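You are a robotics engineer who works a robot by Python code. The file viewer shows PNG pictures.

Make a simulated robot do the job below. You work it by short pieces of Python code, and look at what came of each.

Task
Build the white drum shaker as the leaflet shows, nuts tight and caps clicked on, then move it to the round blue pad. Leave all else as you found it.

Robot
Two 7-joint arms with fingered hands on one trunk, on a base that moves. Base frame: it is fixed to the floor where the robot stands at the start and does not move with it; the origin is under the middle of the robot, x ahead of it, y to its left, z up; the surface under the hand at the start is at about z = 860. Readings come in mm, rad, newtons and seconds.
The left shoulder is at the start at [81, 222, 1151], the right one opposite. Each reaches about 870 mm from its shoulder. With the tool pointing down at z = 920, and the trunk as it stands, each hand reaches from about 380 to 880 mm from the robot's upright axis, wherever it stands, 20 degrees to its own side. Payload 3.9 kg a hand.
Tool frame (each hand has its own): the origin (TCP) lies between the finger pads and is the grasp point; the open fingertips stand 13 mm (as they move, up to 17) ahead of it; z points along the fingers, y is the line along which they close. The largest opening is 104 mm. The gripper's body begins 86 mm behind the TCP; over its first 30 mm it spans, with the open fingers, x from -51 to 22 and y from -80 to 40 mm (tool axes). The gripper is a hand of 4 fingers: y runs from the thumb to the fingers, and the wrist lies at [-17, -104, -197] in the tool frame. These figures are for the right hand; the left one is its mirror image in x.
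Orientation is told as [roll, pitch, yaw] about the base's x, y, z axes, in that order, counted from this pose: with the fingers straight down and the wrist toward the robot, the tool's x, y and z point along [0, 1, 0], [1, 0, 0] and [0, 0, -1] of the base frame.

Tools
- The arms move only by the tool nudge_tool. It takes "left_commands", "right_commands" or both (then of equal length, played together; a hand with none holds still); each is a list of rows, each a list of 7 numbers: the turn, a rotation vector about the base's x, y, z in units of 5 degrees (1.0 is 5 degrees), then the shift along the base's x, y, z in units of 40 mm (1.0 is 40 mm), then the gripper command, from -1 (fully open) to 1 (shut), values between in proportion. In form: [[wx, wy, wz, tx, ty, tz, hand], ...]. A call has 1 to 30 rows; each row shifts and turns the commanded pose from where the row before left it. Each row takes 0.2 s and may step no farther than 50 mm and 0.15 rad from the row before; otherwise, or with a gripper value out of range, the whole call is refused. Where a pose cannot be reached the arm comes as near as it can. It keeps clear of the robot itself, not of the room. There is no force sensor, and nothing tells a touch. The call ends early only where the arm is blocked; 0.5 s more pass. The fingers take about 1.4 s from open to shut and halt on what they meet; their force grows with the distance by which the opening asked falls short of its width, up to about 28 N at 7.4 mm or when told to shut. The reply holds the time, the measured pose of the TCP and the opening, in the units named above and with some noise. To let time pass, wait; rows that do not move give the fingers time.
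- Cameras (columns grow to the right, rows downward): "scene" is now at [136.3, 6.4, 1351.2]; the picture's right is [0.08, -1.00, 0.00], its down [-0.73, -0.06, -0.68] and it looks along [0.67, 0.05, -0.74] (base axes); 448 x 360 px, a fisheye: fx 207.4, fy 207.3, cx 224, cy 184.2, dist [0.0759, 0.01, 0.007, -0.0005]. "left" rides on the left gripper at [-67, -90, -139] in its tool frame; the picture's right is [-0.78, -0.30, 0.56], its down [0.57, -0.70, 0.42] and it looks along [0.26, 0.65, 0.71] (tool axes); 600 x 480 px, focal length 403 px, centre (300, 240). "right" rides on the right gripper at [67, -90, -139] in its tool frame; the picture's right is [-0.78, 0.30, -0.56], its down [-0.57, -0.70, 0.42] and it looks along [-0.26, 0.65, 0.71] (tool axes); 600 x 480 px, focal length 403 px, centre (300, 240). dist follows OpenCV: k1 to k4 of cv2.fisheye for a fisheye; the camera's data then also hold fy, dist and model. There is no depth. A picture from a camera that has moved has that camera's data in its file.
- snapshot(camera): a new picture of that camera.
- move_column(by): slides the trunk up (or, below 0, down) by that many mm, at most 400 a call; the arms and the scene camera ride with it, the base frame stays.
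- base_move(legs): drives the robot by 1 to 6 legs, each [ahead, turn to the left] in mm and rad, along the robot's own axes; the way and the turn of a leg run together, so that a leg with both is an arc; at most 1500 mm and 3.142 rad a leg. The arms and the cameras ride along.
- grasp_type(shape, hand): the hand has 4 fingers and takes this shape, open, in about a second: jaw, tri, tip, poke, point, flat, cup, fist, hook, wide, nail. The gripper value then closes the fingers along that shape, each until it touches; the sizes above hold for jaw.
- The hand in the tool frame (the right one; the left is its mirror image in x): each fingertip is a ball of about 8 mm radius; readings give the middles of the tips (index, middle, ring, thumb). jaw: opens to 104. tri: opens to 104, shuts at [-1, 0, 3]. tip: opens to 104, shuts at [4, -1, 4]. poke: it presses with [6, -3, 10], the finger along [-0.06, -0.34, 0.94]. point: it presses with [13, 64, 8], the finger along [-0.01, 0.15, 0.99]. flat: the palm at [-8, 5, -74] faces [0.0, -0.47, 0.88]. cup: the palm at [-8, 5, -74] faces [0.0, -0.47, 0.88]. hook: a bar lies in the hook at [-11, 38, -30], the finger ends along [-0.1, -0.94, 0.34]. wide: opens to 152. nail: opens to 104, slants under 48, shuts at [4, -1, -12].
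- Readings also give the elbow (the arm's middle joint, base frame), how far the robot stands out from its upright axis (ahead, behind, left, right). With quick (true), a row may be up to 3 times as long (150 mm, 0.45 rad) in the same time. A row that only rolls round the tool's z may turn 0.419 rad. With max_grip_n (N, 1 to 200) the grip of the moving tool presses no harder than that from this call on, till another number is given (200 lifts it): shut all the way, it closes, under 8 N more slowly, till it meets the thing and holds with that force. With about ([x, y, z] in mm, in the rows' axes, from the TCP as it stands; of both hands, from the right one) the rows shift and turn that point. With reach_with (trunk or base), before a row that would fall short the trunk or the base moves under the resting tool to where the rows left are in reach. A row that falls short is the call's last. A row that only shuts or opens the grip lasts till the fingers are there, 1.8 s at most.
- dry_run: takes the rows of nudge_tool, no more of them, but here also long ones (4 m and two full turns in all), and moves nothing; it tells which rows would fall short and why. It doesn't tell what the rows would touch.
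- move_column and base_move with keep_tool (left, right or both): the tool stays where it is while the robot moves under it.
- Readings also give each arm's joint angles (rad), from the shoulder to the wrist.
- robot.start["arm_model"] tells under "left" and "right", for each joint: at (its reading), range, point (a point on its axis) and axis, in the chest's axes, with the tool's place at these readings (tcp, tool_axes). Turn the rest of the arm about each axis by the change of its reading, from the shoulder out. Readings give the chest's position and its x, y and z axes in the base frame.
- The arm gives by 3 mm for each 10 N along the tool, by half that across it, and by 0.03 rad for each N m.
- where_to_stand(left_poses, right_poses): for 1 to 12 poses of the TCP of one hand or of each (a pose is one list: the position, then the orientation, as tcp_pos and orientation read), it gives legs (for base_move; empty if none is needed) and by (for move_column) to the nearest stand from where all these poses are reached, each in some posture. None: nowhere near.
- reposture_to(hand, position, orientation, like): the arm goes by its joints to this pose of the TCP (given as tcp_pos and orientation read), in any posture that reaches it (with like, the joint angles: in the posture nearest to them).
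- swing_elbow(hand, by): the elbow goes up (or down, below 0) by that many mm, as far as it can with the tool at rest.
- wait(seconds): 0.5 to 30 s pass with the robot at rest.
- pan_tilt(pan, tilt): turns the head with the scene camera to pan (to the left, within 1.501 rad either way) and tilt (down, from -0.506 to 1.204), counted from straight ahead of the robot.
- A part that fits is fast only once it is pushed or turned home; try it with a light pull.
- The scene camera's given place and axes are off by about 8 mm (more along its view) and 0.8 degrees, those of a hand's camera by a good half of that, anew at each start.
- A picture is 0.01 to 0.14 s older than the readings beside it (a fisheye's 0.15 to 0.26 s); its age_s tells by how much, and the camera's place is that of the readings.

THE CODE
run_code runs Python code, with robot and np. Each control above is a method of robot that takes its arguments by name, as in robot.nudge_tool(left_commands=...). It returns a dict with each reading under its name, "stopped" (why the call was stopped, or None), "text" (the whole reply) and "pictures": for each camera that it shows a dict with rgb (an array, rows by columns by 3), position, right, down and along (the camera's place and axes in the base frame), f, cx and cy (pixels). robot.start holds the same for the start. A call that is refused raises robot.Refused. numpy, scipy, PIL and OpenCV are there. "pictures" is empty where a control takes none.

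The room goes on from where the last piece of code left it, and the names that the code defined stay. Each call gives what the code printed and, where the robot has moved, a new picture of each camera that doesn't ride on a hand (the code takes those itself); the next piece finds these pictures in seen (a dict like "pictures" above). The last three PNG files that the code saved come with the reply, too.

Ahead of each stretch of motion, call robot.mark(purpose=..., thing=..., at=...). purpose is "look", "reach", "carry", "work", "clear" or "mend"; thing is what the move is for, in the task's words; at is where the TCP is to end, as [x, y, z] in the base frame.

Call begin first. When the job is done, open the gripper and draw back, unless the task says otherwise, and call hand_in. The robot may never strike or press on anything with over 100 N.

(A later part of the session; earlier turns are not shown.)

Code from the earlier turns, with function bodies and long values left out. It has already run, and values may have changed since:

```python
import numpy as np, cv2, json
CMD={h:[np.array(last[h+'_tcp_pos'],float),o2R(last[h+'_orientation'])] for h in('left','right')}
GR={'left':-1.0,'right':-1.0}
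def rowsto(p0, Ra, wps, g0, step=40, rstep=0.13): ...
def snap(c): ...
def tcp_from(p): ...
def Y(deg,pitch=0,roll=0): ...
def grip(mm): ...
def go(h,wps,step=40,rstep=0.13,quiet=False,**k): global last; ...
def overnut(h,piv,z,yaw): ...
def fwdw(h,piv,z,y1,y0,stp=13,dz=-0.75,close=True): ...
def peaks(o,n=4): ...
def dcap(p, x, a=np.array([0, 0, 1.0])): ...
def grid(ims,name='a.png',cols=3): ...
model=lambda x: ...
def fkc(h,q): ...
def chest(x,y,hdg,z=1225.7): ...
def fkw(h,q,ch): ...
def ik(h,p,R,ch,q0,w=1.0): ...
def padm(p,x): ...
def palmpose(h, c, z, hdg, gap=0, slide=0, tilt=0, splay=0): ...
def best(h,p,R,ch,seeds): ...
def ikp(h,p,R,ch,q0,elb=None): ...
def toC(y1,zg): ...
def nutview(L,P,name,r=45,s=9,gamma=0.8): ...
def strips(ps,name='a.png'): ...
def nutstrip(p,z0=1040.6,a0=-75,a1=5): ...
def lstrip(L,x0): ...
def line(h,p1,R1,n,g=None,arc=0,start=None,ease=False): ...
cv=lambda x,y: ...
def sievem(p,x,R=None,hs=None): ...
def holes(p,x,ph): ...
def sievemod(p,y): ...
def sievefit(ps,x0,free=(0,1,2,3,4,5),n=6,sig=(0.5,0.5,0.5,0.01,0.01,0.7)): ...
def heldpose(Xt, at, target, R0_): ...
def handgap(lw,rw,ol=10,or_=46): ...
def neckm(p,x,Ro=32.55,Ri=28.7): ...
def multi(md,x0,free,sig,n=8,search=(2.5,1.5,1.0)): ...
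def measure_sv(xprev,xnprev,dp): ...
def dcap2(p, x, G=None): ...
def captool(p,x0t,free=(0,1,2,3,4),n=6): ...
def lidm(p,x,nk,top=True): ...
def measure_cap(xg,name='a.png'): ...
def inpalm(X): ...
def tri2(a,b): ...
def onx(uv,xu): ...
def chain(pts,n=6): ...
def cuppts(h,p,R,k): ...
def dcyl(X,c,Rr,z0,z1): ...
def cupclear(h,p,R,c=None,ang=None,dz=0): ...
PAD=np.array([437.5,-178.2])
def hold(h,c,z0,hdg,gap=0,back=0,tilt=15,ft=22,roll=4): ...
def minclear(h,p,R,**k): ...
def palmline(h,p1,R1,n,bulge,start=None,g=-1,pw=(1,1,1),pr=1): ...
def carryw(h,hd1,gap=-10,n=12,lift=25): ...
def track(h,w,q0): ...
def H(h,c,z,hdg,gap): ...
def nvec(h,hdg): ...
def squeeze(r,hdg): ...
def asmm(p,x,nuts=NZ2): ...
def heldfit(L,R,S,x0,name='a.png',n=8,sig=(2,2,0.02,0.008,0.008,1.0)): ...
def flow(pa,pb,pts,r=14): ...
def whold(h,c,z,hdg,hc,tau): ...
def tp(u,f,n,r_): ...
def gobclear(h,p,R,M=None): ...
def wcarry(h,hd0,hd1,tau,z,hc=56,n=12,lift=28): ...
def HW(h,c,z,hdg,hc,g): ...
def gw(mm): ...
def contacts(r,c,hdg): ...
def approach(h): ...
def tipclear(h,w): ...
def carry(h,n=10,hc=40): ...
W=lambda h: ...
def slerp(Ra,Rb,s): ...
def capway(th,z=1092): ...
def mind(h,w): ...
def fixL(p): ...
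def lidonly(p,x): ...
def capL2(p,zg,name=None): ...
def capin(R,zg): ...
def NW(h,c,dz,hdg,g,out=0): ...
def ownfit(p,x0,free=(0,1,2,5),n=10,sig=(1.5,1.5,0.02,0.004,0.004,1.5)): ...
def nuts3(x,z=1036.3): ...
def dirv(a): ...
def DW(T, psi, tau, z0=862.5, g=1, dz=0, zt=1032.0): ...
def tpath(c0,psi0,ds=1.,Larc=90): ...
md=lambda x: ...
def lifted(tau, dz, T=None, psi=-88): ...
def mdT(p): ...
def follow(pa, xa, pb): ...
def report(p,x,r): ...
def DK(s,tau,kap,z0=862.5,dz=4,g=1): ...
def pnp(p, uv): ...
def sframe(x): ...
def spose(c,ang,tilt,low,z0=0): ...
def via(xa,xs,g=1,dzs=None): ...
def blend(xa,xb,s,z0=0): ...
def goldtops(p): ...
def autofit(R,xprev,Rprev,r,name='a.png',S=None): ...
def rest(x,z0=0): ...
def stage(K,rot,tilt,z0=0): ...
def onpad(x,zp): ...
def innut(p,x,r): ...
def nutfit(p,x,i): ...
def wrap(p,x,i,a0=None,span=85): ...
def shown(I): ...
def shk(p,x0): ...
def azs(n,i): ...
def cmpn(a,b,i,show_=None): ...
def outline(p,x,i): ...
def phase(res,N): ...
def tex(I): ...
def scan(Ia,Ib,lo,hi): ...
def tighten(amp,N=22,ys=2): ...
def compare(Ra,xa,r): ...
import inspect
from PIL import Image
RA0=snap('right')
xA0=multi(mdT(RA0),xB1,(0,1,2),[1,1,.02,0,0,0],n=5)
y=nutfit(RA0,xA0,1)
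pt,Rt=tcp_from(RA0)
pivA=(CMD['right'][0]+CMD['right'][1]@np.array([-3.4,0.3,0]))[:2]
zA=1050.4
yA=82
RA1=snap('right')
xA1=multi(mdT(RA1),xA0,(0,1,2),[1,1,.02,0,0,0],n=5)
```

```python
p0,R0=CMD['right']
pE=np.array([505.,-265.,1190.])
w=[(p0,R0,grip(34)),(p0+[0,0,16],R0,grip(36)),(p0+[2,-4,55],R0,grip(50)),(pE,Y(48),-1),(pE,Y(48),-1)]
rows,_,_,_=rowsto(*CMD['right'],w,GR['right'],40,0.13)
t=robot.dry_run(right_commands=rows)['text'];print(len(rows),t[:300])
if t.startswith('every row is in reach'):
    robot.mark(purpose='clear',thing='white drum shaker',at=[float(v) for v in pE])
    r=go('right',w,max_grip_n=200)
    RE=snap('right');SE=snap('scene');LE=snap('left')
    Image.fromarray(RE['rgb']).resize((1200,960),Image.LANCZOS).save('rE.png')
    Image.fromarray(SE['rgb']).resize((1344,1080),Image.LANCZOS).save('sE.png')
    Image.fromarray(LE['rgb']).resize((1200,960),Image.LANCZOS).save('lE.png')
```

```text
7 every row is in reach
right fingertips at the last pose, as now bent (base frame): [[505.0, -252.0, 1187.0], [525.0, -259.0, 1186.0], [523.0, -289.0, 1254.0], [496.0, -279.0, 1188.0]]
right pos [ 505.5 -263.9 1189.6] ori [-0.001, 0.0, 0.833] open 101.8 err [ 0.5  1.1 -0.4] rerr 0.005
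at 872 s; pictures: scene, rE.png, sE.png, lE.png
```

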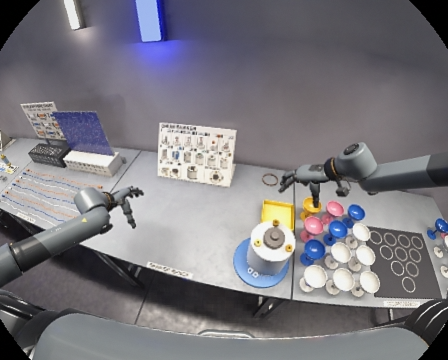

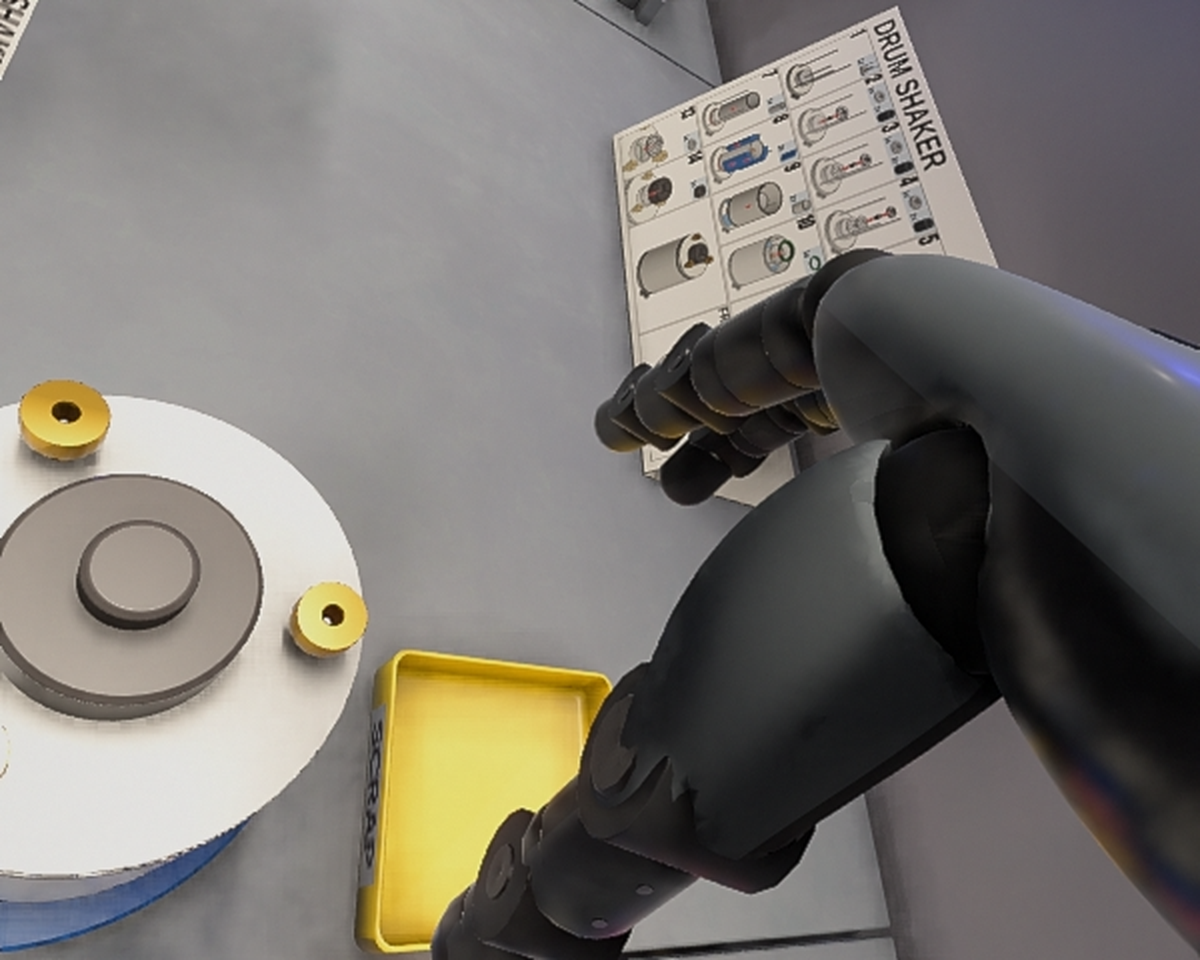

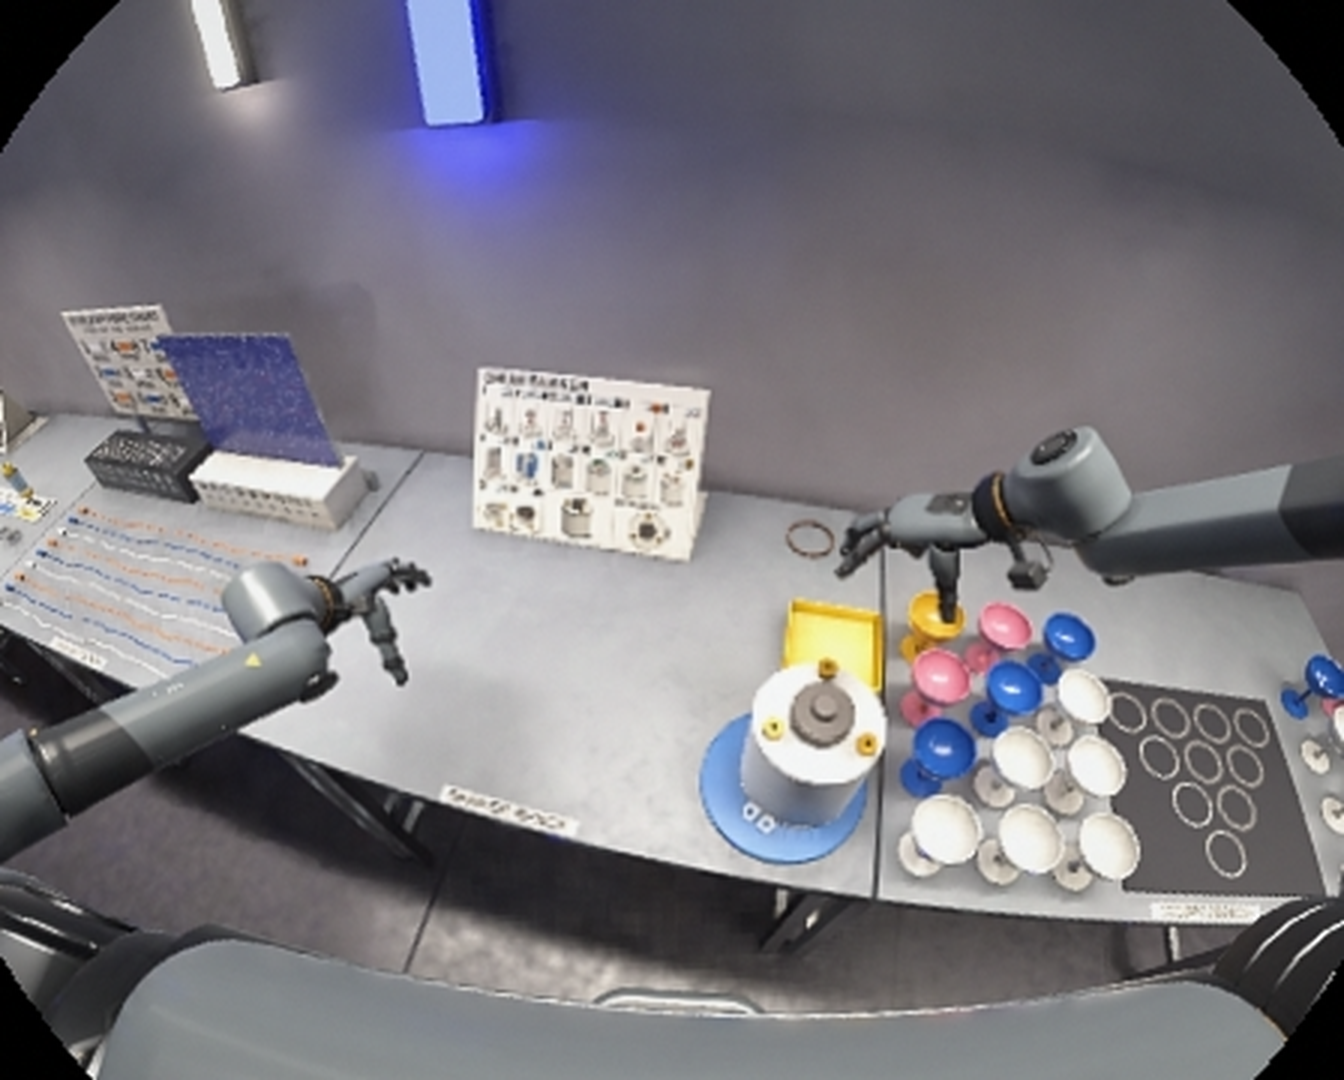

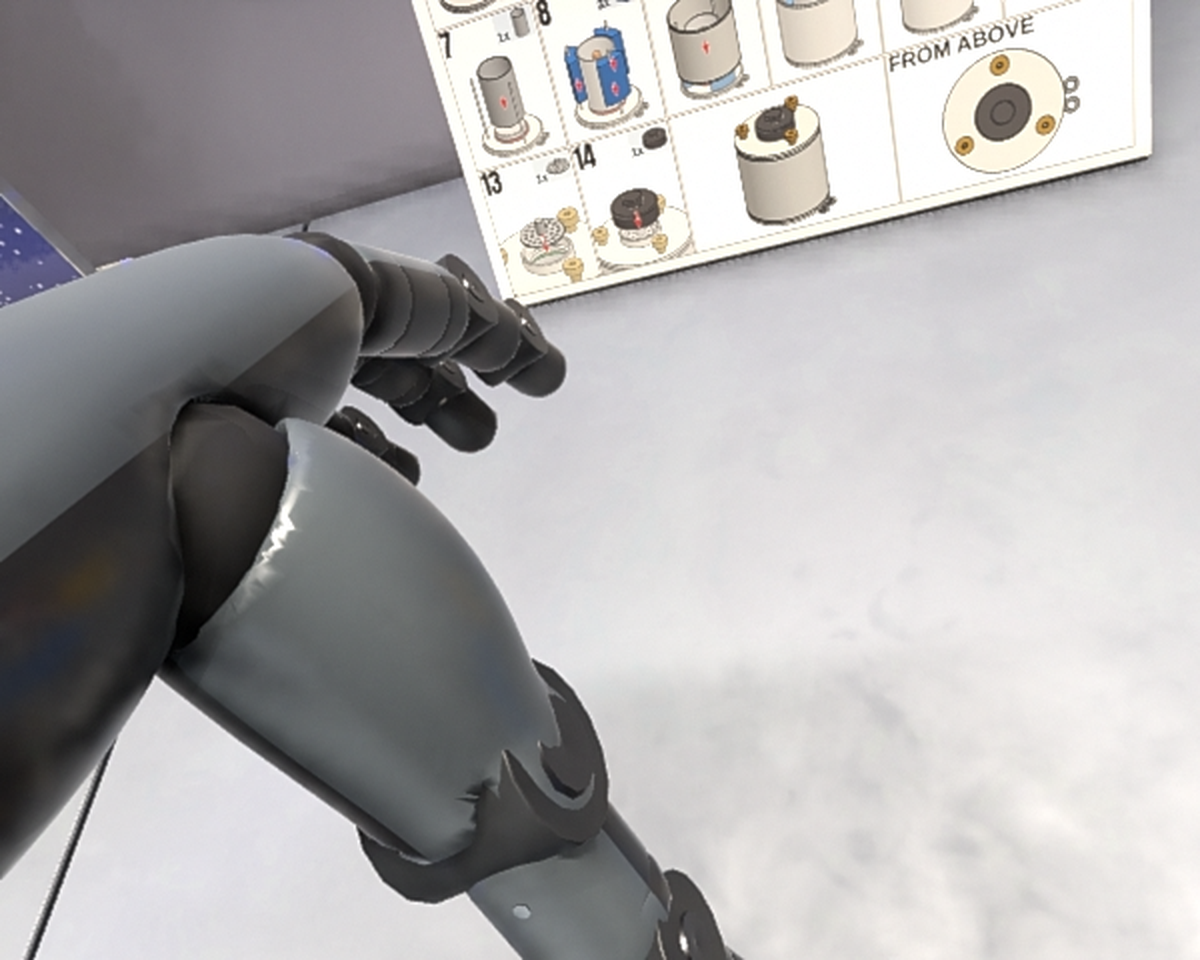

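```python
xE=multi(mdT(RE),xA0,(0,1,2),[1,1,.02,0,0,0],n=5)
print(xE,'offset from pad centre',np.linalg.norm(xE[:2]-np.array(PAD)[:2]))
im=Image.fromarray(SE['rgb']).crop((215,185,315,300)).resize((1000,1150),Image.LANCZOS);im.save('sEc.png')
```

```text
[(6661, [444.59, -197.415, -2.414, 0.0, 0.0, 13.429]), (6659, [444.586, -197.414, -2.414, 0.0, 0.0, 13.429]), (6648, [444.567, -197.413, -2.414, 0.0, 0.0, 13.429])]
[ 444.59  -197.415   -2.414    0.       0.      13.429] offset from pad centre 20.48106746823518
at 872 s; pictures: sEc.png
```

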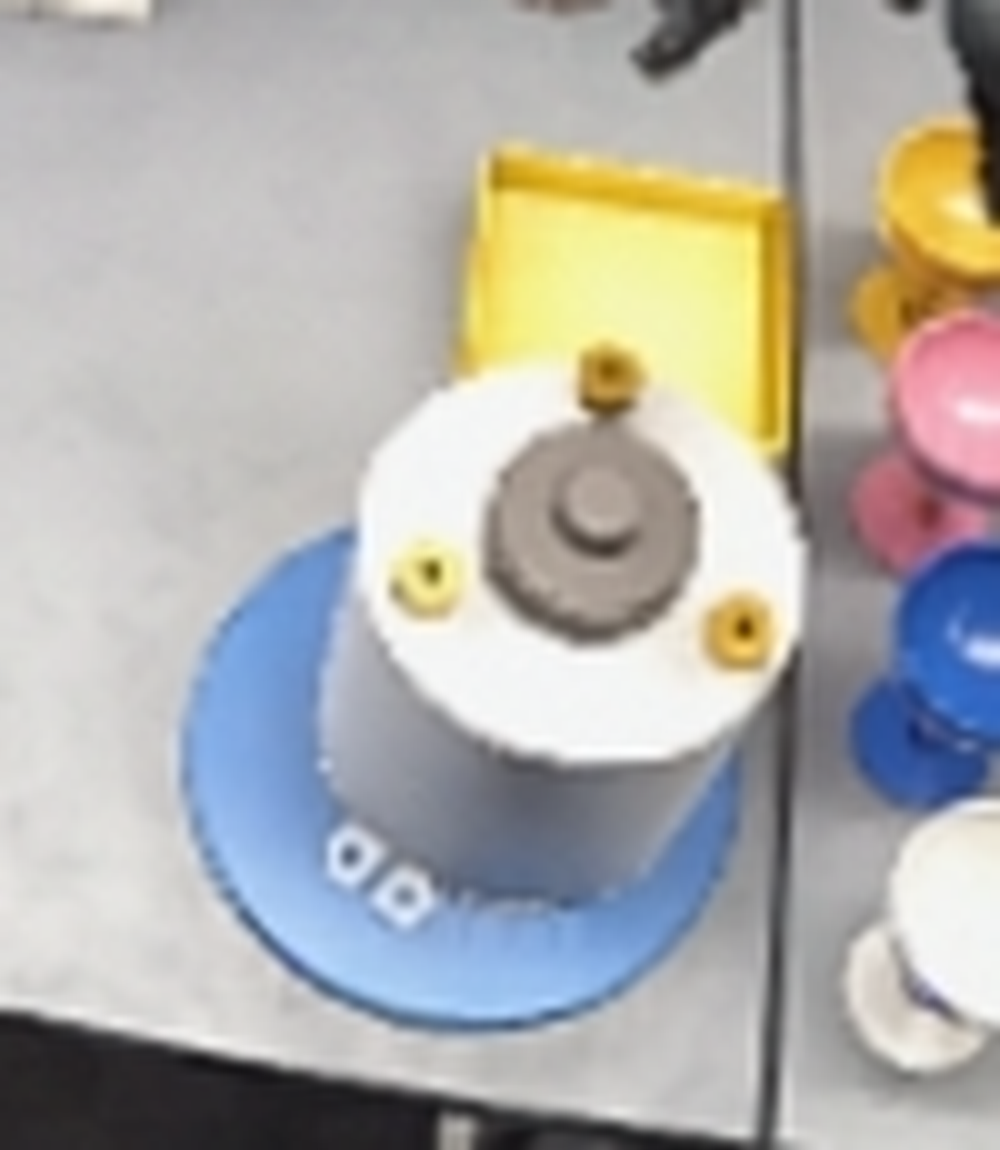

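Request:
hand_in()

```text
Handed in.
```

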